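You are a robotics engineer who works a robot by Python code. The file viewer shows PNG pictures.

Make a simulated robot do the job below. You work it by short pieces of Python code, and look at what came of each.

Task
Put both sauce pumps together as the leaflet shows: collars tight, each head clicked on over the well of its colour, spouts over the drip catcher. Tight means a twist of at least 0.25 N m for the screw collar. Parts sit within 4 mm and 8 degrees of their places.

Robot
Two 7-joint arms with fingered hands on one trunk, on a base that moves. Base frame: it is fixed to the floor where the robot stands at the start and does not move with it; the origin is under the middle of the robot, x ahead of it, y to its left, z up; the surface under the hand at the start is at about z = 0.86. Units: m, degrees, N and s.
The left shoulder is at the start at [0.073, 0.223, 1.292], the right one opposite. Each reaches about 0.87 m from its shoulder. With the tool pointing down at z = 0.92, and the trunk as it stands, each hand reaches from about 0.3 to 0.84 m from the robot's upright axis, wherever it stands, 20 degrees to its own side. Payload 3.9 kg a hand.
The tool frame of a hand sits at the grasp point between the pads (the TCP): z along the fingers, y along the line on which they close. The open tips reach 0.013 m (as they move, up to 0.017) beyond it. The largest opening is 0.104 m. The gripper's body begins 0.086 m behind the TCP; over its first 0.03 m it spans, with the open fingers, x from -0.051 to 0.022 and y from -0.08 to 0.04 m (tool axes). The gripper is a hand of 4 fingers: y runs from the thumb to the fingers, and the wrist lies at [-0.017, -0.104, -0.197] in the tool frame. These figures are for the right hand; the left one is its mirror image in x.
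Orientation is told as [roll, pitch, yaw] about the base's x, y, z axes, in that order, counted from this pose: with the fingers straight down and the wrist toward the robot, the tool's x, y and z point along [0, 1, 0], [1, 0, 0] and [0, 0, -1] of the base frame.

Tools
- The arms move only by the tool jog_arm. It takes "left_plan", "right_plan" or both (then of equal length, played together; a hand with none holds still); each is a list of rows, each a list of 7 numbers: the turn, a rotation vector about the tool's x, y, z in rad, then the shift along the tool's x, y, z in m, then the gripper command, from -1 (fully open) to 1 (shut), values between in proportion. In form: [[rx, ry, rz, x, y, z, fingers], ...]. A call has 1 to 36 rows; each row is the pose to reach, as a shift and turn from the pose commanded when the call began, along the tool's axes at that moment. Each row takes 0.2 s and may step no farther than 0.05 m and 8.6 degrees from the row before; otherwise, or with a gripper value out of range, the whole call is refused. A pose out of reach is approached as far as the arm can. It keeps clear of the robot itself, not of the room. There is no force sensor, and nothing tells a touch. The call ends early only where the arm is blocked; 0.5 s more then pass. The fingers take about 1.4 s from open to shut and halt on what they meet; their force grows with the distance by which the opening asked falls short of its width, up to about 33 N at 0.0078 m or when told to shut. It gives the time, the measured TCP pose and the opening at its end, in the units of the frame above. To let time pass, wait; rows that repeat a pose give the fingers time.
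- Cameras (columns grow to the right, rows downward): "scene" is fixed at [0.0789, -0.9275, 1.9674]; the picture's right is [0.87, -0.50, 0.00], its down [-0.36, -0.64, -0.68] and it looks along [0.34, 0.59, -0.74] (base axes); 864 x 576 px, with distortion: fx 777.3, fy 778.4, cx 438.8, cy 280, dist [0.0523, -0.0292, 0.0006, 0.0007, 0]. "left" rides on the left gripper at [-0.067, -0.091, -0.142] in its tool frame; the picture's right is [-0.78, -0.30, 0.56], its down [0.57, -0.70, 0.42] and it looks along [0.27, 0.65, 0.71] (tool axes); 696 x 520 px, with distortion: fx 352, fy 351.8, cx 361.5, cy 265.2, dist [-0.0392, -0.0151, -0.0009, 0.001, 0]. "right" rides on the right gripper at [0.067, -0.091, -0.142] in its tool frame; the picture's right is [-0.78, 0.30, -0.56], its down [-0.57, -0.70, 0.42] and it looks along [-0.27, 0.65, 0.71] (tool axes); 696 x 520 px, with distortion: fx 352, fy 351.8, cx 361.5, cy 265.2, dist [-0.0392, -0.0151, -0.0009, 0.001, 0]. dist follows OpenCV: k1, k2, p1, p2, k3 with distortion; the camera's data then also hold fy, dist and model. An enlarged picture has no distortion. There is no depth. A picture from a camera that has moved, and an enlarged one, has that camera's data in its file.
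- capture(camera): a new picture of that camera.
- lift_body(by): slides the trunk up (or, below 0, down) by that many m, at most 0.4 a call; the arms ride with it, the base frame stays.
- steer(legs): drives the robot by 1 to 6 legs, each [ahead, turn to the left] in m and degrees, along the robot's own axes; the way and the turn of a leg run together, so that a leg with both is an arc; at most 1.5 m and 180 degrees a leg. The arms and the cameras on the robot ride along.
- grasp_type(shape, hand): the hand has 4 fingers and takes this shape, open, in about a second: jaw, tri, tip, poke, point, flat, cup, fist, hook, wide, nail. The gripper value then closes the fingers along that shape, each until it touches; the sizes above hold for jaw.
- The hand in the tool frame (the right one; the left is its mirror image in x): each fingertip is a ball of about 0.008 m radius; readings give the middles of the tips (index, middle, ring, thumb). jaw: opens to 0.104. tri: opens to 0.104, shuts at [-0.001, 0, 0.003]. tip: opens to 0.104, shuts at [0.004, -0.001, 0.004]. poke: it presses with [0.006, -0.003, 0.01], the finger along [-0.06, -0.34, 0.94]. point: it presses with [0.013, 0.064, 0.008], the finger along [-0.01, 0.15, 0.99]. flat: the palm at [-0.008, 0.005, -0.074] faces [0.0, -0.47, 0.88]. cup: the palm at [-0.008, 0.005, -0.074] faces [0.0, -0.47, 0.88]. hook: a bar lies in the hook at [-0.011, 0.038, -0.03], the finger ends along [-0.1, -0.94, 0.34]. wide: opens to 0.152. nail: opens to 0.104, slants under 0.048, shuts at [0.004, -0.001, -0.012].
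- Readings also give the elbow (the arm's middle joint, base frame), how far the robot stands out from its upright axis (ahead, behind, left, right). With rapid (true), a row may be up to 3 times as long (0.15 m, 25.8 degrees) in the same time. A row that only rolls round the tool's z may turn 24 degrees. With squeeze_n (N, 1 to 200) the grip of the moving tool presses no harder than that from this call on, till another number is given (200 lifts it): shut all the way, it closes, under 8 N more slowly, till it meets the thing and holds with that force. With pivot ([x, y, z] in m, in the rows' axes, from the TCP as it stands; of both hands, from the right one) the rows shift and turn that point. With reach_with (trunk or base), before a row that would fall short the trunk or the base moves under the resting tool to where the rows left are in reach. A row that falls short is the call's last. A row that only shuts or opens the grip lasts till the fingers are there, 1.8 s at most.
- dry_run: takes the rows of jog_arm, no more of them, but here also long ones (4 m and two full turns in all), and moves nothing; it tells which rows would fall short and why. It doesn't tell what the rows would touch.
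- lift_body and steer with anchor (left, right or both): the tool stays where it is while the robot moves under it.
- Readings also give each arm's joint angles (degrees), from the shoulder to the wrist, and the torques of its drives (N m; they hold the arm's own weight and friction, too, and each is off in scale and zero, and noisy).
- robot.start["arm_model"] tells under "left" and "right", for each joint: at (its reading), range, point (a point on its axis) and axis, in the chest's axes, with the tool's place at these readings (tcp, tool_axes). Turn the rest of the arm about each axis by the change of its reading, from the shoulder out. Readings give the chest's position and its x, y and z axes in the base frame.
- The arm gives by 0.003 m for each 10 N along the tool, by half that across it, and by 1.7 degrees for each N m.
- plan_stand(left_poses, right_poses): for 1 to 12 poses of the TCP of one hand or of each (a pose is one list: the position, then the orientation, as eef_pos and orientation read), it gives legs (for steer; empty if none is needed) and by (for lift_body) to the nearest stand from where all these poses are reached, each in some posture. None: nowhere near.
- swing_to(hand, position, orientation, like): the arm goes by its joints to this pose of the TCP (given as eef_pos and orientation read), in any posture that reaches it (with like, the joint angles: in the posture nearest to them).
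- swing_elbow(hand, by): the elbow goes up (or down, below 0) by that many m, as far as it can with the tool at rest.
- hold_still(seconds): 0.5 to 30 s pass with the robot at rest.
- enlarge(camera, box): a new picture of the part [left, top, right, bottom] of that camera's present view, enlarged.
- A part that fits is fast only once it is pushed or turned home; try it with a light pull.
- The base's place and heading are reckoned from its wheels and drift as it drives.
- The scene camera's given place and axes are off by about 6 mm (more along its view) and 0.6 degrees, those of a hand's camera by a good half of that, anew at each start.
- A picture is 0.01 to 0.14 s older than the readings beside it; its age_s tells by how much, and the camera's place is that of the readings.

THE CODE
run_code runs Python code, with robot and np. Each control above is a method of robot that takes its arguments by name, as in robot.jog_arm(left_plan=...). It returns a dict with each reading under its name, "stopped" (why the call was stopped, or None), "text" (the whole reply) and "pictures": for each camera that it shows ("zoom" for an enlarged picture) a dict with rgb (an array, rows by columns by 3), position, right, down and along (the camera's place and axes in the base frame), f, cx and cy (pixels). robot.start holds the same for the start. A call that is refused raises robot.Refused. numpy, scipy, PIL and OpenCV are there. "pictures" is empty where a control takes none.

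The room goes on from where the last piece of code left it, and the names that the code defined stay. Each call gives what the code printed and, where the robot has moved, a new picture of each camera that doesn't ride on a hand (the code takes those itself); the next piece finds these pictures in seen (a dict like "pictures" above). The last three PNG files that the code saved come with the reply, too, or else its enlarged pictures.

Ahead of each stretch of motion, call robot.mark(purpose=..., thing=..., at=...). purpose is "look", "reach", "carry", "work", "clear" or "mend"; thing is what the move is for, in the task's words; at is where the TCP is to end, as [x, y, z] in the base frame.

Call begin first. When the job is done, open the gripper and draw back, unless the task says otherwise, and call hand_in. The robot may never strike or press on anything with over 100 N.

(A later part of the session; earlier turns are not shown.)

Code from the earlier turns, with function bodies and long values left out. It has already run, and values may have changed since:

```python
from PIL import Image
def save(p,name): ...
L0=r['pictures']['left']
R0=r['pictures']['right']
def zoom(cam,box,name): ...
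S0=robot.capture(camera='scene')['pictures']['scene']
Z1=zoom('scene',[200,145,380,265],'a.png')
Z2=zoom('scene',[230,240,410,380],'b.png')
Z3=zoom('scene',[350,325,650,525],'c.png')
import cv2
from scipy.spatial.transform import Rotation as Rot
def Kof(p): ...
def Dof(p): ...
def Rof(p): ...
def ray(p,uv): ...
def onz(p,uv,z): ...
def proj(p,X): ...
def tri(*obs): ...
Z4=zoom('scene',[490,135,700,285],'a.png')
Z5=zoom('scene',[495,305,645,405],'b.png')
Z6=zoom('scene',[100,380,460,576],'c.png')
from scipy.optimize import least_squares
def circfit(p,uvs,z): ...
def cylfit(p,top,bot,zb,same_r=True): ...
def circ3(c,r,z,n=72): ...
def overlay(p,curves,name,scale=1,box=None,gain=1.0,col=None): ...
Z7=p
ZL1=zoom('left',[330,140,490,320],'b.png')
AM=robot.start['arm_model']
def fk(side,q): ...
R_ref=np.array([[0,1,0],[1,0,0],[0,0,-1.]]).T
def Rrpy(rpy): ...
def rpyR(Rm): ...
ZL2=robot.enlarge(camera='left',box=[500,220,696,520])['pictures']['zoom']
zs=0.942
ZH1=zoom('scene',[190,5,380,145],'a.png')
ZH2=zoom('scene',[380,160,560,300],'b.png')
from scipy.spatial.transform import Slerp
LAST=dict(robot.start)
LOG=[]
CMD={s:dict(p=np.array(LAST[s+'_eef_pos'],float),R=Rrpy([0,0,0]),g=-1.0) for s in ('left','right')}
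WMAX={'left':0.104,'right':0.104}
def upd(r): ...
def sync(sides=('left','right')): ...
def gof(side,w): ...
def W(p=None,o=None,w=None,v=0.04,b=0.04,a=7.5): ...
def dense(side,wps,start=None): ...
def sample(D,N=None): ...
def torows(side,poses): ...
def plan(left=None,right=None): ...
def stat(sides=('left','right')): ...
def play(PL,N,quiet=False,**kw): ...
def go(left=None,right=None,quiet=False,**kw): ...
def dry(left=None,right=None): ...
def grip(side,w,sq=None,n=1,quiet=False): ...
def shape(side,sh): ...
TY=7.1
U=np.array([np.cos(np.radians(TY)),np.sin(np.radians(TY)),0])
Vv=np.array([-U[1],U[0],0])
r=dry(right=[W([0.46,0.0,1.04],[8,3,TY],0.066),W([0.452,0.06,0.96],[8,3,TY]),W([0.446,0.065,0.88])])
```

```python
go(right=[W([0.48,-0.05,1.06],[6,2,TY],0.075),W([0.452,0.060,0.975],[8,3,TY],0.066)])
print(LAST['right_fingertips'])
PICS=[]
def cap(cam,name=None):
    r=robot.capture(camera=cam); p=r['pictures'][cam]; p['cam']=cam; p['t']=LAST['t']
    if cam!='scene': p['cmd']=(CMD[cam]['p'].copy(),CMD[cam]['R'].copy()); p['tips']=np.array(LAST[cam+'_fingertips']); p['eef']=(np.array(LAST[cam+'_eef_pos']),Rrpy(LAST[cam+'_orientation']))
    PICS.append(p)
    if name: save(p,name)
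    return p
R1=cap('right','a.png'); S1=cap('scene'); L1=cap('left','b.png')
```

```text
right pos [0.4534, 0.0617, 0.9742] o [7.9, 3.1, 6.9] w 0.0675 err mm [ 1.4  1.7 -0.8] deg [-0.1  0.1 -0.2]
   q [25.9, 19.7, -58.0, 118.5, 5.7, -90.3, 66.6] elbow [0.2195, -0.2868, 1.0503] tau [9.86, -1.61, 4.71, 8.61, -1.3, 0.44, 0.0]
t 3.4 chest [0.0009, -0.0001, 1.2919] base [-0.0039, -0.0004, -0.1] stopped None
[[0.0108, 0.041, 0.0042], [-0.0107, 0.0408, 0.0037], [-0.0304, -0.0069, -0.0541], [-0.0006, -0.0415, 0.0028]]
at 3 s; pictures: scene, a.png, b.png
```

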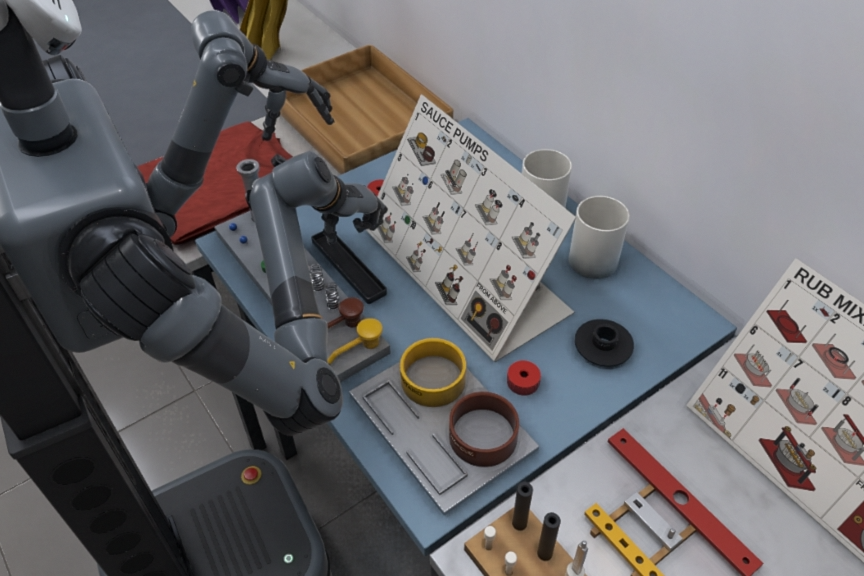

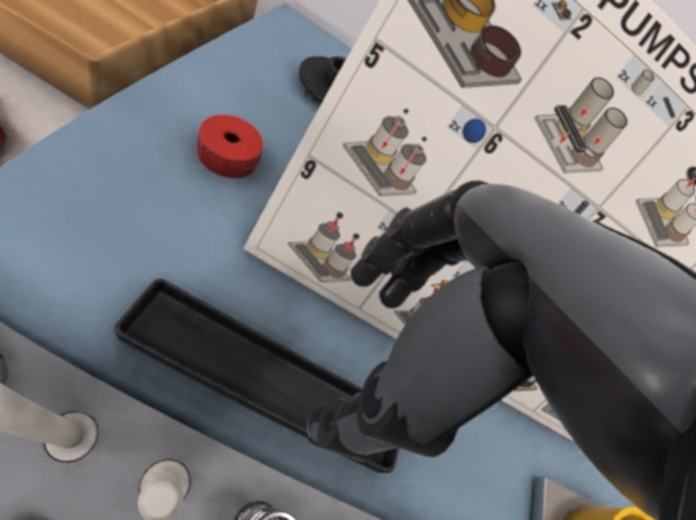

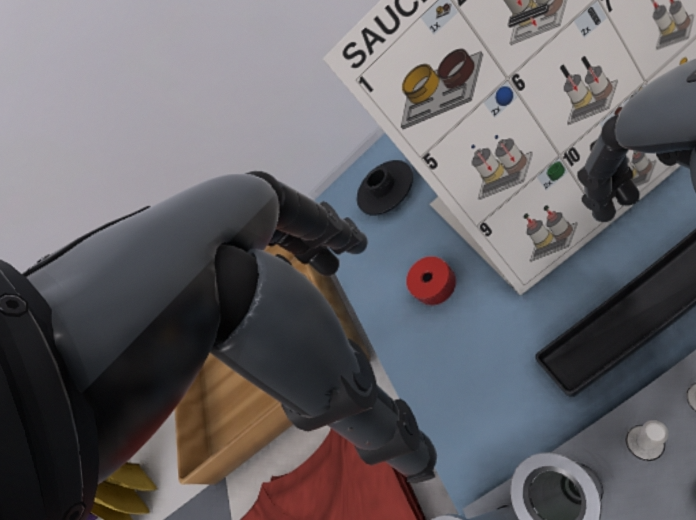

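```python
def zm(cam,box,name=None,gain=1.0):
    p=robot.enlarge(camera=cam,box=[int(round(x)) for x in box])['pictures']['zoom']; p['cam']=cam; p['t']=LAST['t']
    if cam!='scene': p['cmd']=(CMD[cam]['p'].copy(),CMD[cam]['R'].copy()); p['tips']=np.array(LAST[cam+'_fingertips']); p['eef']=(np.array(LAST[cam+'_eef_pos']),Rrpy(LAST[cam+'_orientation']))
    PICS.append(p)
    if name: overlay(p,[],name,gain=gain)
    return p
def ballc(p,c,r):
    d=np.asarray(c)-p['position']; d/=np.linalg.norm(d); a=np.cross(d,[0.3,0.2,0.9]);a/=np.linalg.norm(a);b=np.cross(d,a)
    t=np.linspace(0,2*np.pi,49)[:,None]; return c+r*(np.cos(t)*a+np.sin(t)*b)
def tipsW(side):
    return np.array(LAST[side+'_eef_pos'])+np.array(LAST[side+'_fingertips'])@Rrpy(LAST[side+'_orientation']).T
RZ1=zm('right',[200,230,520,470]); overlay(RZ1,[ballc(RZ1,c,0.008) for c in tipsW('right')],'a.png',gain=1.8)
SZ1=zm('scene',[290,180,470,300]); overlay(SZ1,[ballc(SZ1,c,0.008) for c in tipsW('right')],'b.png',gain=1.8)
SZ2=zm('scene',[310,330,580,515],'c.png',1.2)
for P in (R0,R1,L0,L1):
    side='right' if P in [] or P is R0 or P is R1 else 'left'
    if 'eef' in P: e=P['eef']
    else: e=(np.array(robot.start[side+'_eef_pos']),Rrpy(robot.start[side+'_orientation']))
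    print(side,e[1].T@(P['position']-e[0]),(e[1].T@Rof(P)).T.ravel())
```

```text
right [ 0.0674 -0.0891 -0.1414] [-0.7751  0.2962 -0.5581 -0.5733 -0.701   0.4243 -0.2656  0.6488  0.7131]
right [ 0.0654 -0.0903 -0.1421] [-0.7749  0.299  -0.557  -0.5747 -0.7002  0.4236 -0.2633  0.6483  0.7144]
left [-0.0678 -0.0898 -0.1435] [-0.7768 -0.2959  0.5558  0.5704 -0.7045  0.4222  0.2667  0.6449  0.7161]
left [-0.0678 -0.0899 -0.1435] [-0.7768 -0.296   0.5558  0.5704 -0.7046  0.4221  0.2668  0.6448  0.7162]
at 3 s; pictures: a.png, b.png, c.png
```

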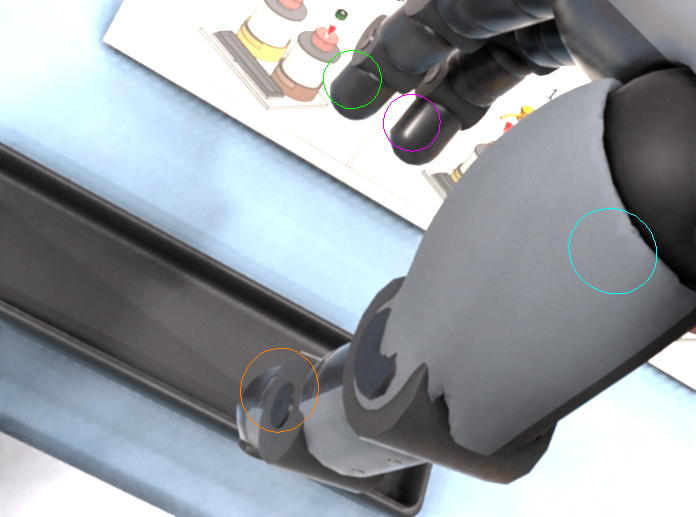

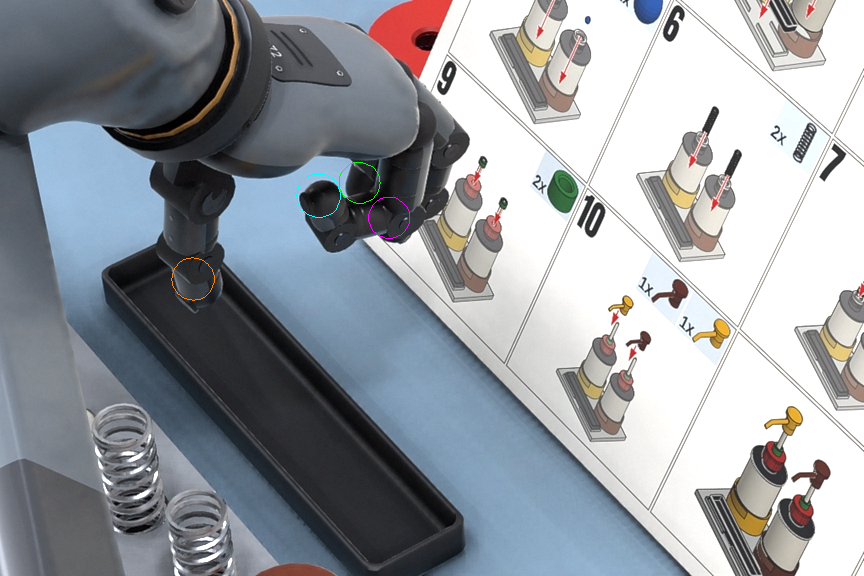

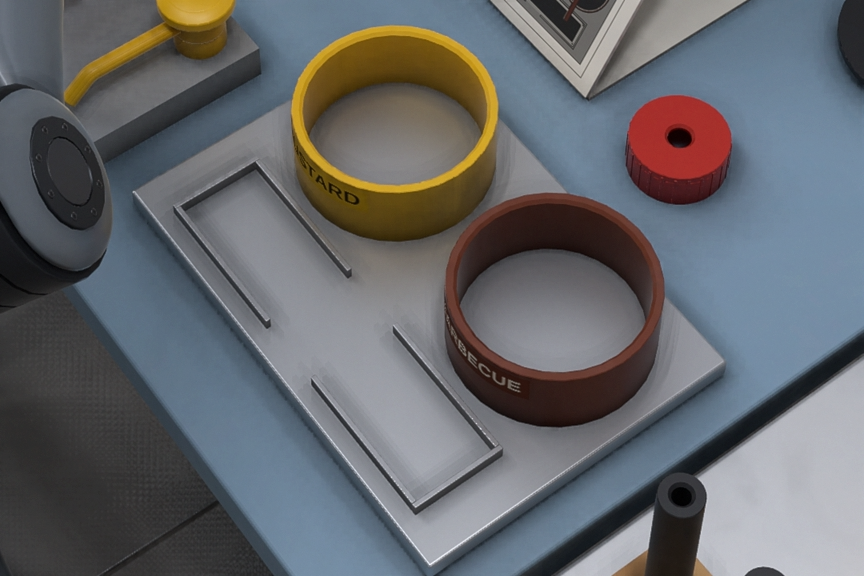

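```python
SREF=zm('scene',[290,85,710,365],'a.png')
TLc=np.array([0.6668,0.1702,1.1277]);TRc=np.array([0.7189,-0.2425,1.1247]);BRc=np.array([0.5679,-0.2606,0.8646])
ea=(TRc-TLc)/np.linalg.norm(TRc-TLc); eb=BRc-TRc; eb-=ea*(eb@ea); eb/=np.linalg.norm(eb); en=np.cross(ea,eb)
PPM=2000.; LW,LH=830,606
def gray(p): return cv2.cvtColor(np.asarray(p['rgb']).astype(np.uint8),cv2.COLOR_RGB2GRAY).astype(np.float32)
def fproj(p,X):
    Xc=(np.asarray(X,float)-p['position'])@Rof(p); z=np.maximum(Xc[...,2],1e-4); x=Xc[...,0]/z;y=Xc[...,1]/z
    k=Dof(p); r2=x*x+y*y; bad=(r2>3.0)|(Xc[...,2]<1e-3); r2=np.minimum(r2,3.0); f=1+k[0]*r2+k[1]*r2*r2
    xd=x*f+2*k[2]*x*y+k[3]*(r2+2*x*x); yd=y*f+k[2]*(r2+2*y*y)+2*k[3]*x*y
    uv=np.stack([p['f']*xd+p['cx'],p.get('fy',p['f'])*yd+p['cy']],-1); 
    if np.any(bad) and np.any(k): uv[bad]=-1e4
    return uv
aa,bb=np.meshgrid(np.arange(LW),np.arange(LH)); GRID=TLc+aa[...,None]/PPM*ea+bb[...,None]/PPM*eb
def rect(p,G=None):
    uv=fproj(p,GRID if G is None else G).astype(np.float32); return cv2.remap(gray(p),uv[...,0],uv[...,1],cv2.INTER_CUBIC,borderValue=0),uv
TEX,TEXUV=rect(SREF); TEXb=cv2.GaussianBlur(TEX,(0,0),1.2)
FE=cv2.goodFeaturesToTrack(cv2.GaussianBlur(TEX,(0,0),2),150,0.03,24,blockSize=11)[:,0].astype(int)
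FE=np.array([f for f in FE if 24<f[0]<LW-24 and 24<f[1]<LH-24]); FEUV=np.array([TEXUV[b,a] for a,b in FE],float)
def match(p,pc=None,S=30,h=20,th=0.85,G=None):
    pc=pc or p; im,uv=rect(pc,G); im=cv2.GaussianBlur(im,(0,0),0.8); imp=cv2.copyMakeBorder(im,S+h,S+h,S+h,S+h,cv2.BORDER_CONSTANT,value=0); out=[]
    H,Wd=p['rgb'].shape[:2]
    for i,(a,b) in enumerate(FE):
        u,v=uv[b,a]
        if not(8<u<Wd-8 and 8<v<H-8): continue
        m=cv2.matchTemplate(imp[b:b+2*(S+h)+1,a:a+2*(S+h)+1],TEXb[b-h:b+h+1,a-h:a+h+1],cv2.TM_CCOEFF_NORMED)
        _,mx,_,(x,y)=cv2.minMaxLoc(m)
        if mx<th or x in(0,2*S) or y in(0,2*S): continue
        dx=0.5*(m[y,x-1]-m[y,x+1])/(m[y,x-1]-2*mx+m[y,x+1]); dy=0.5*(m[y-1,x]-m[y+1,x])/(m[y-1,x]-2*mx+m[y+1,x])
        A=a+x+dx-S;B=b+y+dy-S
        if not(1<A<LW-2 and 1<B<LH-2): continue
        q=[float(cv2.getRectSubPix(np.ascontiguousarray(uv[...,k]),(1,1),(float(A),float(B)))[0,0]) for k in (0,1)]
        out.append((i,q[0],q[1],A-a,B-b))
    return np.array(out)
print(len(FE))
for nm,P in dict(R0=R0,R1=R1,L0=L0,L1=L1,S1=S1).items():
    m=match(P); print(nm,len(m),np.median(m[:,3:],0),np.std(m[:,3:],0))
Image.fromarray(TEX.clip(0,255).astype(np.uint8)).save('b.png')
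LZ3=zm('left',[540,130,696,250],'c.png',1.6)
```

```text
135
R0 78 [-7.9198  7.8943] [6.5234 4.0595]
R1 36 [-3.1893  5.6083] [4.1268 2.0505]
L0 57 [-2.0573  1.4081] [1.5897 0.3974]
L1 46 [-1.16   1.395] [1.5517 0.3649]
S1 131 [-1.118  -0.0476] [0.312  0.2707]
at 3 s; pictures: a.png, b.png, c.png
```

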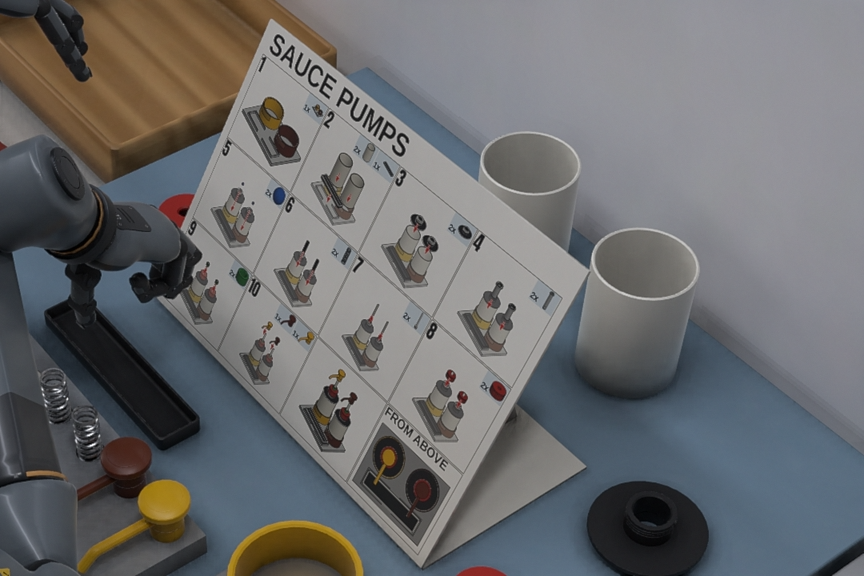

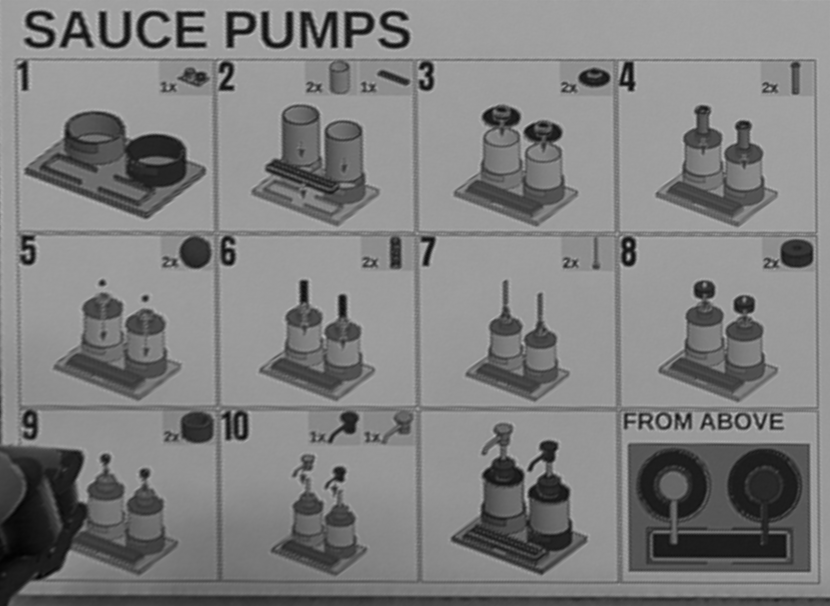

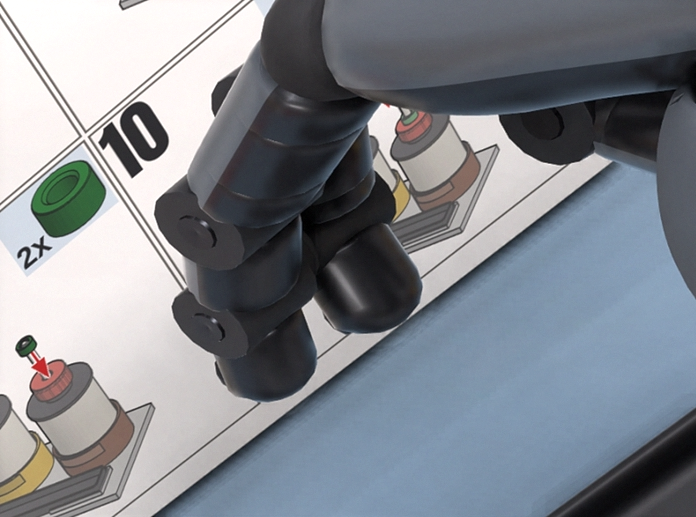

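```python
def ortho(M):
    u,_,v=np.linalg.svd(M); return u@v
MN={'right':(np.array([0.0668,-0.0905,-0.1421]),ortho(np.array([[-0.7755,0.2968,-0.557],[-0.573,-0.7018,0.4234],[-0.2654,0.6476,0.7143]]).T))}
Mx=np.diag([-1,1,1.]); MN['left']=(Mx@MN['right'][0],Mx@MN['right'][1]@np.diag([-1,1,1.]))
for P,c in [(L0,'left'),(ZL1,'left'),(ZL2,'left'),(R0,'right')]:
    P['cam']=c;P['t']=0.0;P['eef']=(np.array(robot.start[c+'_eef_pos']),Rrpy(robot.start[c+'_orientation']));P['tips']=np.array(robot.start[c+'_fingertips']);P['cmd']=(P['eef'][0],Rrpy([0,0,0]));PICS.append(P)
for P in [S0,Z1,Z2,Z3,Z4,Z5,Z6,Z7,ZH1,ZH2]: P['cam']='scene';P['t']=0.0;PICS.append(P)
STN={}; STAND=[0]; CAL={'scene':np.zeros(6),'left':np.zeros(6),'right':np.zeros(6),'plane':np.zeros(3),'stand':{0:np.zeros(3)}}
def rv(v): return Rot.from_rotvec(v).as_matrix()
def prep(P):
    if 'raw' in P: return
    P['raw']=(np.array(P['position'],float),ortho(Rof(P))); P['cx']-=0.5;P['cy']-=0.5; c=P['cam']
    if c!='scene':
        key=(c,STAND[0])+tuple(np.round(P['eef'][0],4)); P['stn']=key
        if key not in STN:
            Rc=P['raw'][1]@MN[c][1].T; Rm=ortho(Rc+P['eef'][1]); pc=P['raw'][0]-Rm@MN[c][0]
            STN[key]=dict(p=(pc+P['eef'][0])/2,R=Rm,d=np.zeros(6),side=c,stand=STAND[0],cmd=P['cmd'],tips=P['tips'],t=P['t'])
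def standT(k,C=None):
    s=(C or CAL)['stand'][k]; return rv([0,0,s[2]]),np.array([s[0],s[1],0])
def handpose(key,d=None,C=None):
    s=STN[key]; d=s['d'] if d is None else d; Rs,ts=standT(s['stand'],C); return Rs@(s['p']+d[:3])+ts,Rs@rv(d[3:])@s['R']
def campose(P,C=None,d=None):
    C=C or CAL; c=P['cam']
    if c=='scene': return P['raw'][0]+C[c][:3],rv(C[c][3:])@P['raw'][1]
    p,Rm=handpose(P['stn'],d,C); return p+Rm@(MN[c][0]+C[c][:3]),Rm@rv(C[c][3:])@MN[c][1]
def setcam(P,pose=None):
    p,Rm=pose or campose(P); P['position']=p;P['right'],P['down'],P['along']=Rm.T; return P
for P in PICS: prep(P); setcam(P)
def nray(P,uv):
    n=cv2.undistortPoints(np.asarray(uv,float).reshape(-1,1,2),Kof(P),Dof(P))[:,0]; return np.c_[n,np.ones(len(n))]
FEN=nray(SREF,FEUV)
def leafpts(C=None,N=None):
    C=C or CAL; o,Rm=campose(SREF,C); d=(FEN if N is None else N)@Rm.T; pl=C['plane']; n=en+pl[0]*ea+pl[1]*eb; c0=(TLc+BRc)/2+pl[2]*en
    return o+d*(((c0-o)@n)/(d@n))[...,None]
GRIDN=np.concatenate([(TEXUV-[SREF['cx'],SREF['cy']])/SREF['f'],np.ones((LH,LW,1))],-1)
LM={}; PTS={}; TIPO=[]; PTX={}
def addleaf(P,S=24):
    m=match(P,S=S,G=leafpts(N=GRIDN))
    if len(m)>=5: LM[id(P)]=(P,m[:,0].astype(int),nray(P,m[:,1:3]))
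    return len(m)
def addpt(name,*obs): PTS.setdefault(name,[]).extend([(P,nray(P,uv)[0]) for P,uv in obs]); 
def bundle(verbose=True):
    keys=sorted({P['stn'] for P,_,_ in LM.values() if 'stn' in P}|{P['stn'] for o in PTS.values() for P,_ in o if 'stn' in P}|{k for _,_,k,_,_ in TIPO}|{P['stn'] for P,*_ in TIPO if 'stn' in P})
    names=[n for n in PTS if len(PTS[n])>1]; st=[k for k in CAL['stand'] if k]
    def X0(n):
        A=np.zeros((3,3));b=np.zeros(3)
        for P,nn in PTS[n]:
            o,Rm=campose(P);d=Rm@nn;d/=np.linalg.norm(d);M=np.eye(3)-np.outer(d,d);A+=M;b+=M@o
        return np.linalg.solve(A,b)
    x0=np.concatenate([CAL['scene'],CAL['left'],CAL['right'],CAL['plane']]+[CAL['stand'][k] for k in st]+[STN[k]['d'] for k in keys]+[X0(n) for n in names])
    def un(x):
        C=dict(scene=x[:6],left=x[6:12],right=x[12:18],plane=x[18:21],stand={0:np.zeros(3)}); i=21
        for k in st: C['stand'][k]=x[i:i+3];i+=3
        D={k:x[i+6*j:i+6*j+6] for j,k in enumerate(keys)}; i+=6*len(keys)
        return C,D,{n:x[i+3*j:i+3*j+3] for j,n in enumerate(names)}
    def res(x,det=False):
        C,D,Xs=un(x); out={}; cache={}
        def cp(P):
            k=P.get('stn','s')
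            if k not in cache: cache[k]=campose(P,C,D.get(k))
            return cache[k]
        def rr(P,X,nn):
            o,Rm=cp(P); Xc=(X-o)@Rm; return (Xc[...,:2]/Xc[...,2:]-nn[...,:2]).ravel()
        pri=[C['scene']/np.r_[[.005]*3,[.007]*3],C['left']/np.r_[[.0025]*3,[.004]*3],C['right']/np.r_[[.0025]*3,[.004]*3]]+[C['stand'][k]/0.02 for k in st]+[D[k]/np.r_[[.0005]*3,[.0013]*3] for k in keys]
        LP=leafpts(C)
        for j,(P,idx,nn) in enumerate(LM.values()):
            r=rr(P,LP[idx],nn)/0.0008; out['leaf%d'%j]=np.sign(r)*np.sqrt(2*(np.sqrt(1+r*r)-1))
        for n in names: out[n]=np.concatenate([rr(P,Xs[n],nn)/(0.0004 if P['cam']=='scene' else 0.0018) for P,nn in PTS[n]])
        for j,(P,nn,k,tip,sg) in enumerate(TIPO):
            p,Rm=handpose(k,D[k],C); X=p+Rm@tip; out['tip%d'%j]=rr(P,X,nn)*np.linalg.norm(X-cp(P)[0])/sg
        if det: return out
        return np.concatenate(pri+list(out.values()))
    s=least_squares(res,x0,x_scale=0.003,method='lm'); C,D,Xs=un(s.x); CAL.update(C); PTX.update(Xs)
    for k in keys: STN[k]['d']=D[k]
    for P in PICS: setcam(P)
    cov=np.sqrt(np.diag(np.linalg.inv(s.jac.T@s.jac)))
    if verbose:
        for j,c in enumerate(('scene','left','right')): print(c,np.round(CAL[c][:3]*1e3,1),np.round(np.degrees(CAL[c][3:]),2),'sd',np.round(cov[6*j:6*j+3]*1e3,1),np.round(np.degrees(cov[6*j+3:6*j+6]),2))
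        print('stand',CAL['stand']); print({k:round(float(np.sqrt(np.mean(v**2))),2) for k,v in res(s.x,True).items()})
        print('stn d rms mm',np.round(np.sqrt(np.mean([D[k][:3]**2 for k in keys],0))*1e3,2),'deg',np.round(np.degrees(np.sqrt(np.mean([D[k][3:]**2 for k in keys],0))),2))
print([addleaf(P,30) for P in (R0,R1,L0,RZ1,LZ3,ZL1)])
m=match(S1,G=leafpts(N=GRIDN)); print(np.median(m[:,3:],0))
addpt('pl1top',(Z1,(388,307)),(ZL2,(425,341)),(R1,(0,400)) ) if False else None
addpt('pl1top',(Z1,(388,307)),(ZL2,(425,341)))
addpt('pl2top',(Z1,(458,387)),(ZL2,(591,241)),(R1,(158,498)))
addpt('pl1disc',(Z1,(429,517)),(ZL2,(408,359)),(R1,(70,437)))
addpt('pl2disc',(Z2,(362,121)),(ZL2,(518,293)))
addpt('ring1',(Z2,(216,97)),(ZL2,(573,472)))
addpt('barrel2',(Z1,(306,189)),(ZL2,(260,440)))
addpt('collarR',(Z5,(168,395)),(R0,(310,407)))
addpt('collarL',(ZL1,(394,394)),(R1,(232,137)))
def addtip(P,uv,key,i,sg=0.0009,tip=None): TIPO.append((P,nray(P,uv)[0],key,np.array(STN[key]['tips'][i] if tip is None else tip),sg))
kR=R1['stn']
addtip(RZ1,(357,92),kR,0); addtip(RZ1,(417,137),kR,1); addtip(SZ1,(320,199),kR,2,0.0012)
addtip(LZ3,(268,352),kR,0); addtip(LZ3,(372,285),kR,1)
bundle(); print(PTX)
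```

```text
[78, 36, 58, 1, 7, 5]
[0.42   0.0206]
scene [0.6 4.3 3.5] [-0.01  0.41 -0.31] sd [2.4 2.4 2.4] [0.09 0.12 0.1 ]
left [3.9 0.3 1. ] [-0.    0.15  0.01] sd [0.9 1.1 1.1] [0.14 0.11 0.11]
right [0.6 4.4 4. ] [-0.27 -0.15 -0.23] sd [0.6 0.7 0.8] [0.13 0.1  0.11]
stand {0: array([0., 0., 0.])}
{'leaf0': 2.81, 'leaf1': 0.46, 'leaf2': 0.63, 'leaf3': 3.97, 'leaf4': 0.56, 'pl1top': 0.36, 'pl2top': 0.68, 'pl1disc': 0.42, 'pl2disc': 0.39, 'ring1': 0.71, 'barrel2': 0.28, 'collarR': 0.13, 'collarL': 0.13, 'tip0': 0.37, 'tip1': 0.63, 'tip2': 0.94, 'tip3': 1.0, 'tip4': 0.36}
stn d rms mm [0.14 0.15 0.24] deg [0.03 0.02 0.03]
{'pl1top': array([0.3562, 0.151 , 0.9986]), 'pl2top': array([0.3621, 0.0969, 0.9981]), 'pl1disc': array([0.3552, 0.1513, 0.8835]), 'pl2disc': array([0.361 , 0.0969, 0.883 ]), 'ring1': array([0.3052, 0.1318, 0.8972]), 'barrel2': array([0.3497, 0.2093, 1.0179]), 'collarR': array([ 0.5886, -0.3189,  0.8836]), 'collarL': array([0.5956, 0.2342, 0.8823])}
at 3 s; pictures: none, as the robot has not moved
```

```python
def addleaf(P,S=16,tol=2.5,verbose=False):
    m=match(P,S=S,G=leafpts(N=GRIDN),th=0.8)
    LM.pop(id(P),None)
    if len(m)<8: return 0
    H,inl=cv2.findHomography(FE[m[:,0].astype(int)].astype(np.float32),(FE[m[:,0].astype(int)]+m[:,3:]).astype(np.float32),cv2.RANSAC,tol)
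    if H is None: return 0
    m=m[inl.ravel()>0]
    if verbose: print(len(inl),len(m),np.median(m[:,3:],0),np.std(m[:,3:],0))
    if len(m)>=8: LM[id(P)]=(P,m[:,0].astype(int),nray(P,m[:,1:3]))
    return len(m)
LM.clear()
print([addleaf(P,20,verbose=True) for P in (R0,R1,L0)])
bundle()
print([addleaf(P,10,1.5,verbose=True) for P in (R0,R1,L0)])
bundle(); print(PTX)
def poly(p,uvs,z): return np.array([onz(p,uv,z) for uv in uvs])
def toT(X,o=np.zeros(3)): X=np.atleast_2d(X)-o; return np.c_[X@U,X@Vv,X[:,2]]
print('tray',tri((SZ1,(101,271)),(ZL2,(277,279)),(R1,(114,329))),tri((SZ1,(464,516)),(R1,(398,450))),tri((ZL2,(219,211)),(R1,(159,277))),tri((ZL2,(633,30)),(SZ1,(362,569))))
F=poly(SZ2,[(174,208),(256,159),(502,448),(417,507)],0.877); print(F,F.mean(0),toT(F,F.mean(0)))
print('plate',poly(SZ2,[(132,192),(429,566),(724,361)],0.871))
print('leaf bottom',tri((SZ2,(588,98)),(R0,(246,401))))
```

```text
76 76 [-0.0042 -0.0177] [0.1085 0.1149]
36 36 [ 0.0017 -0.0234] [0.1702 0.0898]
59 58 [0.0281 0.0061] [0.2462 0.2094]
[76, 36, 58]
scene [1.  3.7 3.4] [ 0.01  0.41 -0.3 ] sd [2.4 2.4 2.4] [0.09 0.13 0.1 ]
left [4.1 0.2 1.1] [-0.03  0.14  0.02] sd [0.9 1.1 1.1] [0.14 0.11 0.11]
right [0.6 4.7 3.9] [-0.28 -0.16 -0.22] sd [0.6 0.8 0.9] [0.13 0.1  0.11]
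stand {0: array([0., 0., 0.])}
{'leaf0': 0.24, 'leaf1': 0.34, 'leaf2': 0.44, 'pl1top': 0.41, 'pl2top': 0.73, 'pl1disc': 0.43, 'pl2disc': 0.41, 'ring1': 0.75, 'barrel2': 0.23, 'collarR': 0.14, 'collarL': 0.15, 'tip0': 0.11, 'tip1': 0.36, 'tip2': 0.75, 'tip3': 0.72, 'tip4': 0.35}
stn d rms mm [0.16 0.19 0.28] deg [0.03 0.02 0.03]
76 76 [ 0.0066 -0.0096] [0.0909 0.1159]
36 36 [0.0146 0.0001] [0.1757 0.1021]
59 58 [0.0224 0.013 ] [0.2445 0.1894]
[76, 36, 58]
scene [0.9 3.7 3.4] [ 0.01  0.41 -0.31] sd [2.4 2.4 2.5] [0.09 0.13 0.1 ]
left [4.  0.2 1.1] [-0.03  0.14  0.02] sd [0.9 1.1 1.1] [0.14 0.11 0.11]
right [0.6 4.7 3.9] [-0.28 -0.16 -0.21] sd [0.6 0.8 0.9] [0.13 0.1  0.11]
stand {0: array([0., 0., 0.])}
{'leaf0': 0.23, 'leaf1': 0.34, 'leaf2': 0.44, 'pl1top': 0.41, 'pl2top': 0.74, 'pl1disc': 0.43, 'pl2disc': 0.4, 'ring1': 0.75, 'barrel2': 0.23, 'collarR': 0.14, 'collarL': 0.14, 'tip0': 0.11, 'tip1': 0.36, 'tip2': 0.75, 'tip3': 0.72, 'tip4': 0.35}
stn d rms mm [0.16 0.19 0.28] deg [0.03 0.02 0.03]
{'pl1top': array([0.3565, 0.1509, 0.9987]), 'pl2top': array([0.3624, 0.0969, 0.9982]), 'pl1disc': array([0.3555, 0.1512, 0.8836]), 'pl2disc': array([0.3614, 0.0969, 0.8832]), 'ring1': array([0.3056, 0.1317, 0.8973]), 'barrel2': array([0.35  , 0.2092, 1.0181]), 'collarR': array([ 0.5889, -0.3191,  0.8837]), 'collarL': array([0.596 , 0.2342, 0.8824])}
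tray (array([0.4113, 0.178 , 0.8776]), [0.000898632337207724, 0.001796437715027397, 0.0008983393109006697]) (array([ 0.4648, -0.027 ,  0.8807]), [0.013170640350435647, 0.013170640350435688]) (array([0.4544, 0.1822, 0.8806]), [0.0002483197749967642, 0.00024831977499671024]) (array([ 0.4341, -0.0259,  0.8779]), [0.001148219721249875, 0.0011482197212499998])
[[ 0.3321 -0.2182  0.877 ]
 [ 0.3848 -0.2121  0.877 ]
 [ 0.4098 -0.4278  0.877 ]
 [ 0.3575 -0.434   0.877 ]] [ 0.3711 -0.323   0.877 ] [[-0.0257  0.1088  0.    ]
 [ 0.0273  0.1084  0.    ]
 [ 0.0255 -0.1087  0.    ]
 [-0.0272 -0.1085  0.    ]]
plate [[ 0.3184 -0.1936  0.871 ]
 [ 0.3486 -0.4609  0.871 ]
 [ 0.5355 -0.4402  0.871 ]]
leaf bottom (array([ 0.569 , -0.2601,  0.8629]), [0.00023525124622415433, 0.00023525124622434857])
at 3 s; pictures: none, as the robot has not moved
```

```python
TY=6.5; U=np.array([np.cos(np.radians(TY)),np.sin(np.radians(TY)),0]); Vv=np.array([-U[1],U[0],0])
def rect3(c,yaw,w,l,z,n=12):
    u=np.array([np.cos(np.radians(yaw)),np.sin(np.radians(yaw)),0]);v=np.array([-u[1],u[0],0]);c=np.array([c[0],c[1],z])
    K=[c+a*w/2*u+b*l/2*v for a,b in [(-1,-1),(1,-1),(1,1),(-1,1),(-1,-1)]]
    return np.concatenate([np.linspace(K[i],K[i+1],n) for i in range(4)])
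for P in PICS: prep(P); setcam(P)
cv=[rect3([0.4443,0.078],6.5,0.045,0.208,0.879),rect3([0.4443,0.078],6.5,0.045,0.208,0.86)]
overlay(SZ1,cv,'a.png',gain=2,scale=1.4,box=(60,210,520,576)); overlay(ZL2,cv,'b.png',gain=2); overlay(R1,cv,'c.png',gain=2,scale=2.4,box=(90,250,430,500))
```

```text
at 3 s; pictures: a.png, b.png, c.png
```

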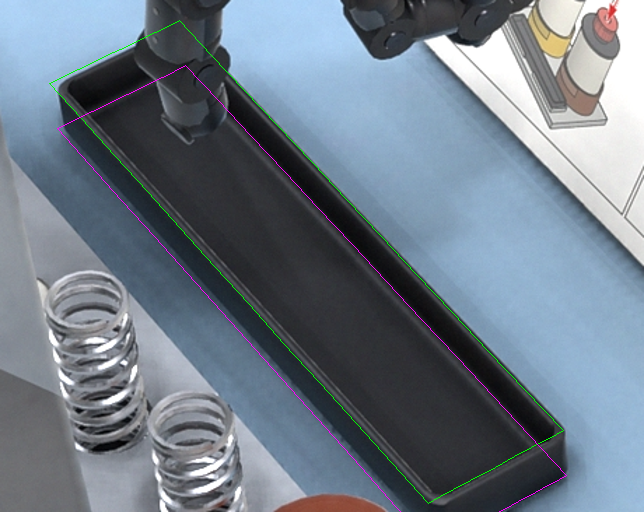

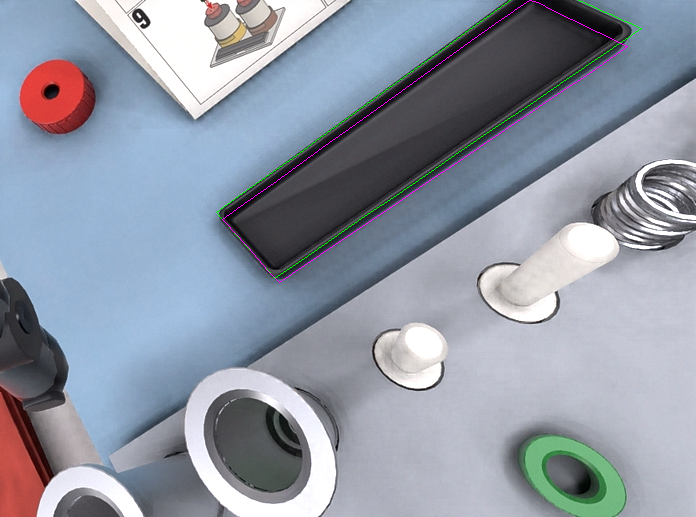

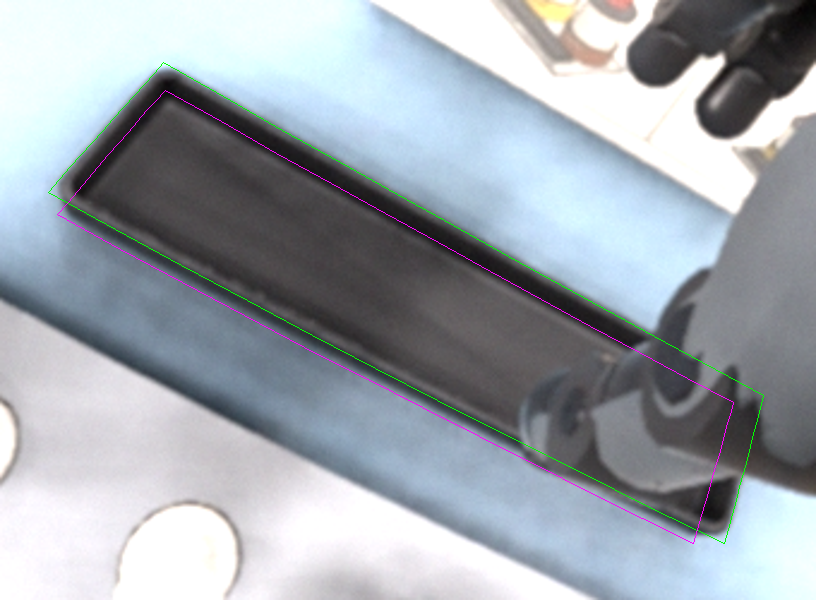

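```python
robot.mark(purpose='reach',thing='drip catcher',at=[0.4445,0.0775,0.876])
go(right=[W([0.4455,0.075,0.92],[7,1,TY],0.062,v=0.03),W([0.4440,0.0768,0.8762],v=0.018)])
grip('right',0.0,sq=18)
def look(cam,X,half,name=None,gain=1.5,curves=None):
    P0=capfull(cam); u,v=proj(P0,X); d=np.linalg.norm(np.asarray(X)-P0['position']); h=half/d*P0['f']; H,Wd=P0['rgb'].shape[:2]; h=max(h,H/12); w=h*Wd/H
    h=min(h,H/2);w=min(w,Wd/2); u=np.clip(u,w,Wd-w); v=np.clip(v,h,H-h)
    P=zm(cam,[u-w,v-h,u+w,v+h]); prep(P); setcam(P)
    if name: overlay(P,curves or [],name,gain=gain)
    return P
FULL={}
def capfull(cam):
    if cam in FULL and FULL[cam]['t']==LAST['t']: return FULL[cam]
    P=cap(cam); prep(P); setcam(P); FULL[cam]=P
    if cam!='scene': addleaf(P)
    return P
A=look('right',[0.4445,0.0775,0.876],0.07,'a.png'); B=look('scene',[0.4445,0.0775,0.876],0.08,'b.png')
```

```text
right pos [0.4451, 0.0781, 0.8757] o [7.0, 1.2, 6.6] w 0.0603 err mm [ 1.1  1.3 -0.5] deg [-0.   0.2  0.1]
   q [21.7, 19.0, -66.6, 105.9, -4.3, -76.4, 72.8] elbow [0.1982, -0.2844, 1.0375] tau [8.23, -2.52, 3.81, 9.22, -1.2, 0.29, 0.0]
t 5.1 chest [0.0011, -0.0002, 1.2921] base [-0.0039, -0.0004, -0.1] stopped None
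right pos [0.4452, 0.0782, 0.8755] o [7.0, 1.2, 6.6] w 0.0393 err mm [ 1.2  1.4 -0.7] deg [-0.   0.2  0.1]
   q [21.7, 19.0, -66.6, 105.8, -4.4, -76.3, 72.9] elbow [0.1982, -0.2844, 1.0375] tau [9.0, -2.57, 4.22, 9.17, -1.37, 0.32, 0.01]
t 6.8 chest [0.0009, -0.0002, 1.292] base [-0.0039, -0.0004, -0.1] stopped None
   tips [[0.0088, 0.0266, 0.0038], [-0.0102, 0.0287, 0.0041], [-0.0304, -0.0074, -0.0604], [0.0006, -0.0288, 0.0033]]
at 7 s; pictures: scene, a.png, b.png
```

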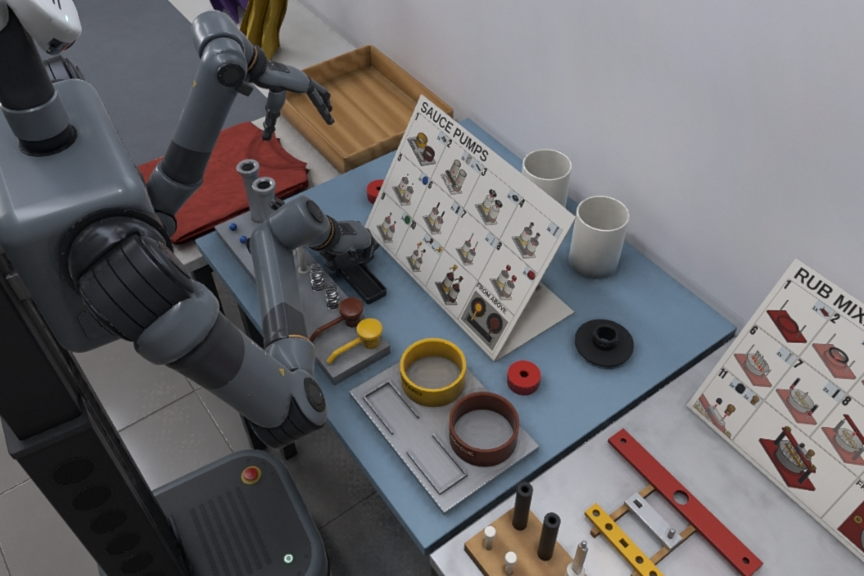

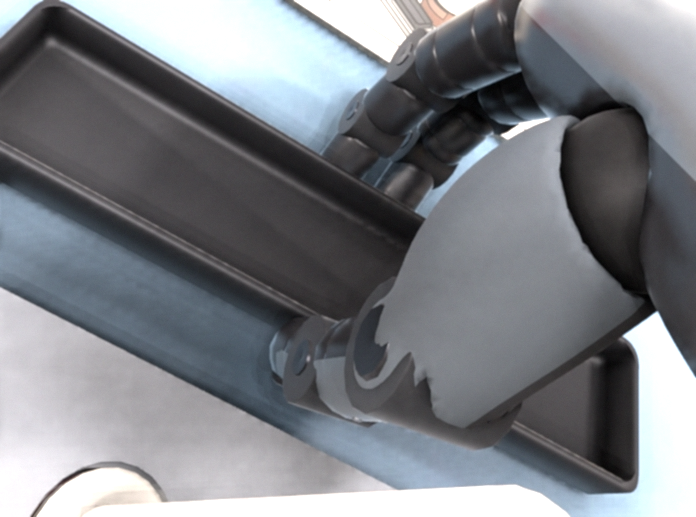

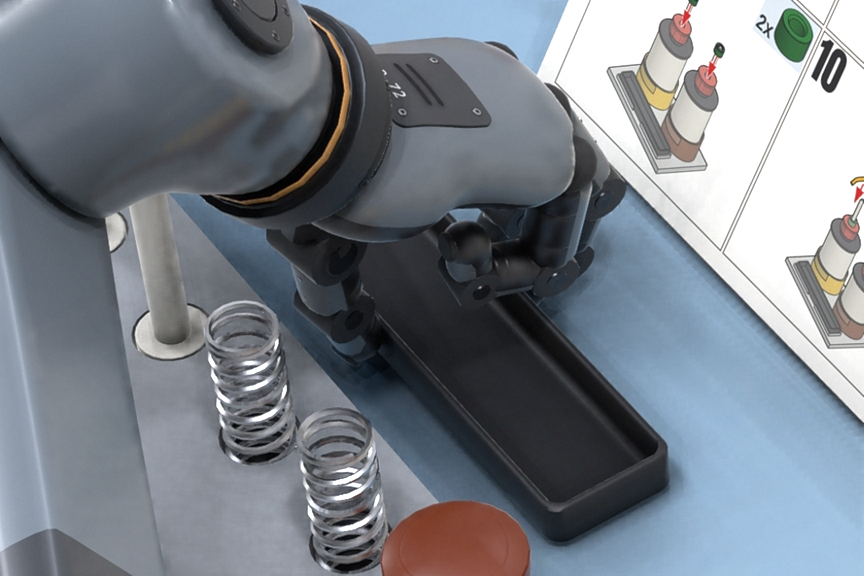

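```python
CMD['right']['p']+=np.array([0.0011,0.0012,-0.0006])
fence=np.array([0.3711,-0.323,0.8865])
wp=[W([0.447,0.075,0.985],v=0.03,b=0.05),W([0.385,-0.29,0.985],b=0.05),W(fence+[0,0,0.03],v=0.025)]
r=dry(right=wp+[W(fence)])
if 'every row is in reach' in r['text']:
    robot.mark(purpose='carry',thing='drip catcher',at=list(fence))
    go(right=wp)
    A=look('right',fence,0.13,'a.png'); B=look('scene',fence,0.11,'b.png'); print(len(LM))
```

```text
17 rows: right hand would fall short: row 12, 13 (row 12: the arm would meet the robot's body; short by 0.024 m and 0.0 degrees; another posture of the arm reaches the last pose; with reach_with the robot looks for a place from which the rows are in reach)
right fingertips at the last pose, as now bent (base frame): [[0.396, -0.31, 0.883], [0.399, -0.33, 0.881], [0.368, -0.36, 0.943], [0.341, -0.326, 0.884]]
at 7 s; pictures: scene
```

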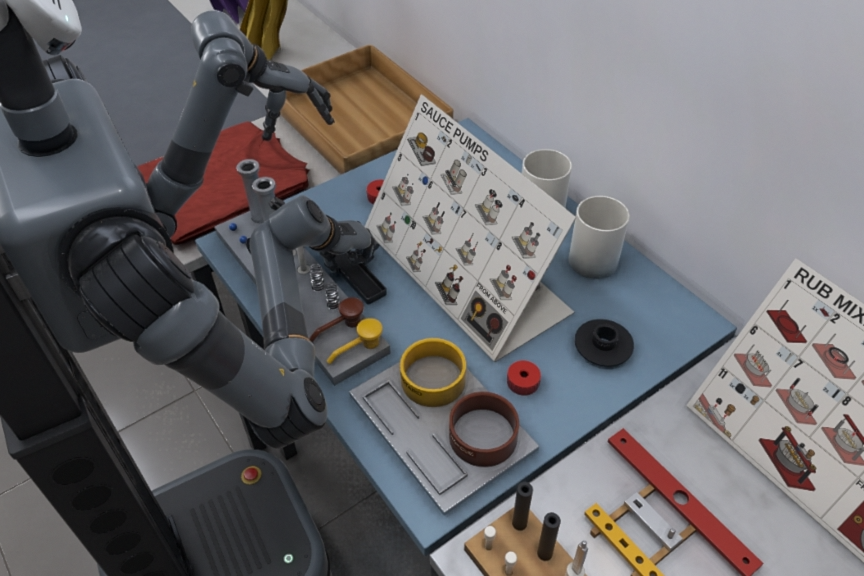

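```python
S1=capfull('scene')
print('legs',onz(S1,(258,452),0),onz(S1,(291,458),0))
o,d=ray(S1,(82,352)); print('trunk low corner',[o+d*(y-o[1])/d[1] for y in (-0.10,-0.14)])
def ik(side,p,Rm,q0,ez=None,wz=0.02):
    lo,hi=np.array(AM[side]['range']).T
    def f(q):
        t,Rt,pts=fk(side,q); r=np.r_[t-p,0.2*Rot.from_matrix(Rt@Rm.T).as_rotvec(),(q-q0)*1e-5]
        return r if ez is None else np.r_[r,wz*(pts[3][2]-ez)]
    s=least_squares(f,np.clip(q0,lo+1,hi-1),bounds=(lo,hi)); return s.x,np.linalg.norm(s.fun[:6])
LEAF=np.array([[0.6668,0.174,1.1285],[0.7189,-0.2405,1.126],[0.569,-0.2601,0.863]])
def dleaf(X):
    a=LEAF[0]-LEAF[1];b=LEAF[2]-LEAF[1];X=np.atleast_2d(X)-LEAF[1]; s=np.clip(X@a/(a@a),0,1);t=np.clip(X@b/(b@b),0,1)
    return np.linalg.norm(X-s[:,None]*a-t[:,None]*b,axis=1)
def test(side,P,o,stand,zc,ez):
    Rs=rv([0,0,np.radians(stand[2])]); c=np.array([stand[0],stand[1],zc])
    q0=np.array([50,50,-20,70,20,-40,30.]); q,e=ik(side,Rs.T@(np.array(P)-c),Rs.T@Rrpy(o),q0,ez-zc)
    pts=fk(side,q)[2]@Rs.T+c; fa=np.linspace(pts[3],pts[5],20)
    return 'err %.4f q %s elbow %s clear %.3f'%(e,np.round(q),np.round(pts[3],2),dleaf(fa).min())
for zc in (1.39,1.44):
  for stand in [(0.25,-0.04,0),(0.25,-0.04,10)]:
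    for P,o in [([0.874,-0.146,0.966],[0,0,80]),([0.866,0.022,0.966],[0,0,80])]:
        for ez in (1.2,1.33): print(zc,stand,P[1],ez,test('right',P,o,stand,zc,ez))
```

```text
legs [0.1949 0.328  0.    ] [0.2685 0.2626 0.    ]
trunk low corner [array([-0.0226, -0.1   ,  1.1018]), array([-0.0176, -0.14  ,  1.144 ])]
1.39 (0.25, -0.04, 0) -0.146 1.2 err 0.0000 q [ 39.  24. -30.  68.  70. -71. -58.] elbow [ 0.53 -0.34  1.2 ] clear 0.073
1.39 (0.25, -0.04, 0) -0.146 1.33 err 0.0000 q [ 62.  42. -76.  69. 112. -46. -58.] elbow [ 0.58 -0.39  1.31] clear 0.118
1.39 (0.25, -0.04, 0) 0.022 1.2 err 0.0000 q [ 46.   5. -35.  58.  57. -65. -47.] elbow [ 0.55 -0.24  1.2 ] clear 0.056
1.39 (0.25, -0.04, 0) 0.022 1.33 err 0.0000 q [ 70.  22. -84.  61. 106. -38. -42.] elbow [ 0.61 -0.28  1.31] clear 0.110
1.39 (0.25, -0.04, 10) -0.146 1.2 err 0.0000 q [ 28.  38. -26.  81.  75. -68. -53.] elbow [ 0.54 -0.37  1.2 ] clear 0.082
1.39 (0.25, -0.04, 10) -0.146 1.33 err 0.0000 q [ 52.  58. -69.  82. 108. -43. -53.] elbow [ 0.6  -0.41  1.32] clear 0.123
1.39 (0.25, -0.04, 10) 0.022 1.2 err 0.0000 q [ 39.  25. -41.  76.  65. -60. -37.] elbow [ 0.58 -0.29  1.2 ] clear 0.056
1.39 (0.25, -0.04, 10) 0.022 1.33 err 0.0000 q [ 65.  40. -83.  78.  98. -34. -31.] elbow [ 0.64 -0.31  1.32] clear 0.117
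1.44 (0.25, -0.04, 0) -0.146 1.2 err 0.0000 q [ 37.   9. -12.  56.  52. -75. -70.] elbow [ 0.53 -0.28  1.23] clear 0.070
1.44 (0.25, -0.04, 0) -0.146 1.33 err 0.0000 q [ 54.  34. -66.  59. 103. -49. -63.] elbow [ 0.57 -0.36  1.31] clear 0.113
1.44 (0.25, -0.04, 0) 0.022 1.2 err 0.0001 q [ 46.  -3. -24.  43.  50. -62. -58.] elbow [ 0.55 -0.2   1.26] clear 0.079
1.44 (0.25, -0.04, 0) 0.022 1.33 err 0.0000 q [ 61.  13. -72.  48.  97. -43. -50.] elbow [ 0.59 -0.25  1.31] clear 0.107
1.44 (0.25, -0.04, 10) -0.146 1.2 err 0.0000 q [ 25.  22. -11.  71.  59. -74. -64.] elbow [ 0.53 -0.31  1.21] clear 0.067
1.44 (0.25, -0.04, 10) -0.146 1.33 err 0.0000 q [ 44.  50. -61.  74. 101. -45. -58.] elbow [ 0.59 -0.39  1.32] clear 0.120
1.44 (0.25, -0.04, 10) 0.022 1.2 err 0.0000 q [ 34.   9. -23.  64.  50. -65. -51.] elbow [ 0.55 -0.23  1.22] clear 0.062
1.44 (0.25, -0.04, 10) 0.022 1.33 err 0.0000 q [ 56.  33. -75.  68.  93. -36. -38.] elbow [ 0.63 -0.29  1.32] clear 0.115
at 7 s; pictures: none, as the robot has not moved
```

```python
def lift(by,**kw):
    z0=LAST['chest position'][2]; r=upd(robot.lift_body(by=by,**kw)); dz=LAST['chest position'][2]-z0
    an=kw.get('anchor')
    for s in CMD:
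        if an not in (s,'both'): CMD[s]['p']=CMD[s]['p']+[0,0,by if abs(dz-by)<0.002 else dz]
    stat(); return r
robot.mark(purpose='carry',thing='drip catcher',at=list(fence))
lift(0.15)
wp=[W([0.39,-0.27,0.99],b=0.06),W(fence+[0,0,0.03],v=0.025)]
r=dry(right=wp+[W(fence)])
if 'every row is in reach' in r['text']:
    go(right=wp)
    A=look('right',fence,0.13,'a.png'); B=look('scene',fence,0.11,'b.png'); print(len(LM))
```

```text
left pos [0.439, 0.2365, 1.2485] o [0.0, -0.1, -0.2] w 0.1036 err mm [-1.8  0.2 -0.6] deg [-0.  -0.1 -0.2]
   q [7.3, 4.8, -5.3, 143.7, 0.3, -113.6, 8.9] elbow [0.1347, 0.2446, 1.1584] tau [8.17, 1.34, 0.55, 4.13, -0.33, 0.38, -0.19]
right pos [0.4463, 0.0781, 1.0245] o [7.0, 1.2, 6.6] w 0.0392 err mm [ 1.2  0.1 -1.1] deg [-0.   0.2  0.1]
   q [22.0, 19.1, -66.8, 105.8, -4.2, -76.3, 73.1] elbow [0.1962, -0.2851, 1.1891] tau [10.07, -3.08, 4.44, 9.71, -1.33, 0.24, 0.02]
t 9.2 chest [0.0005, 0.0006, 1.4421] base [-0.0039, -0.0004, -0.1] stopped None
15 rows: every row is in reach
right fingertips at the last pose, as now bent (base frame): [[0.396, -0.311, 0.884], [0.399, -0.33, 0.882], [0.371, -0.361, 0.946], [0.342, -0.326, 0.885]]
right pos [0.371, -0.3232, 0.9166] o [7.0, 1.2, 6.6] w 0.0387 err mm [-0.1 -0.2  0.1] deg [-0.   0.2  0.1]
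   q [-18.4, 68.9, -40.3, 108.5, -1.7, -18.6, 69.9] elbow [0.0223, -0.4845, 1.3231] tau [3.78, 9.37, 5.51, 6.51, -0.7, 0.25, 0.07]
t 12.6 chest [0.0004, 0.0004, 1.4423] base [-0.0039, -0.0004, -0.1] stopped None
5
at 13 s; pictures: scene, a.png, b.png
```

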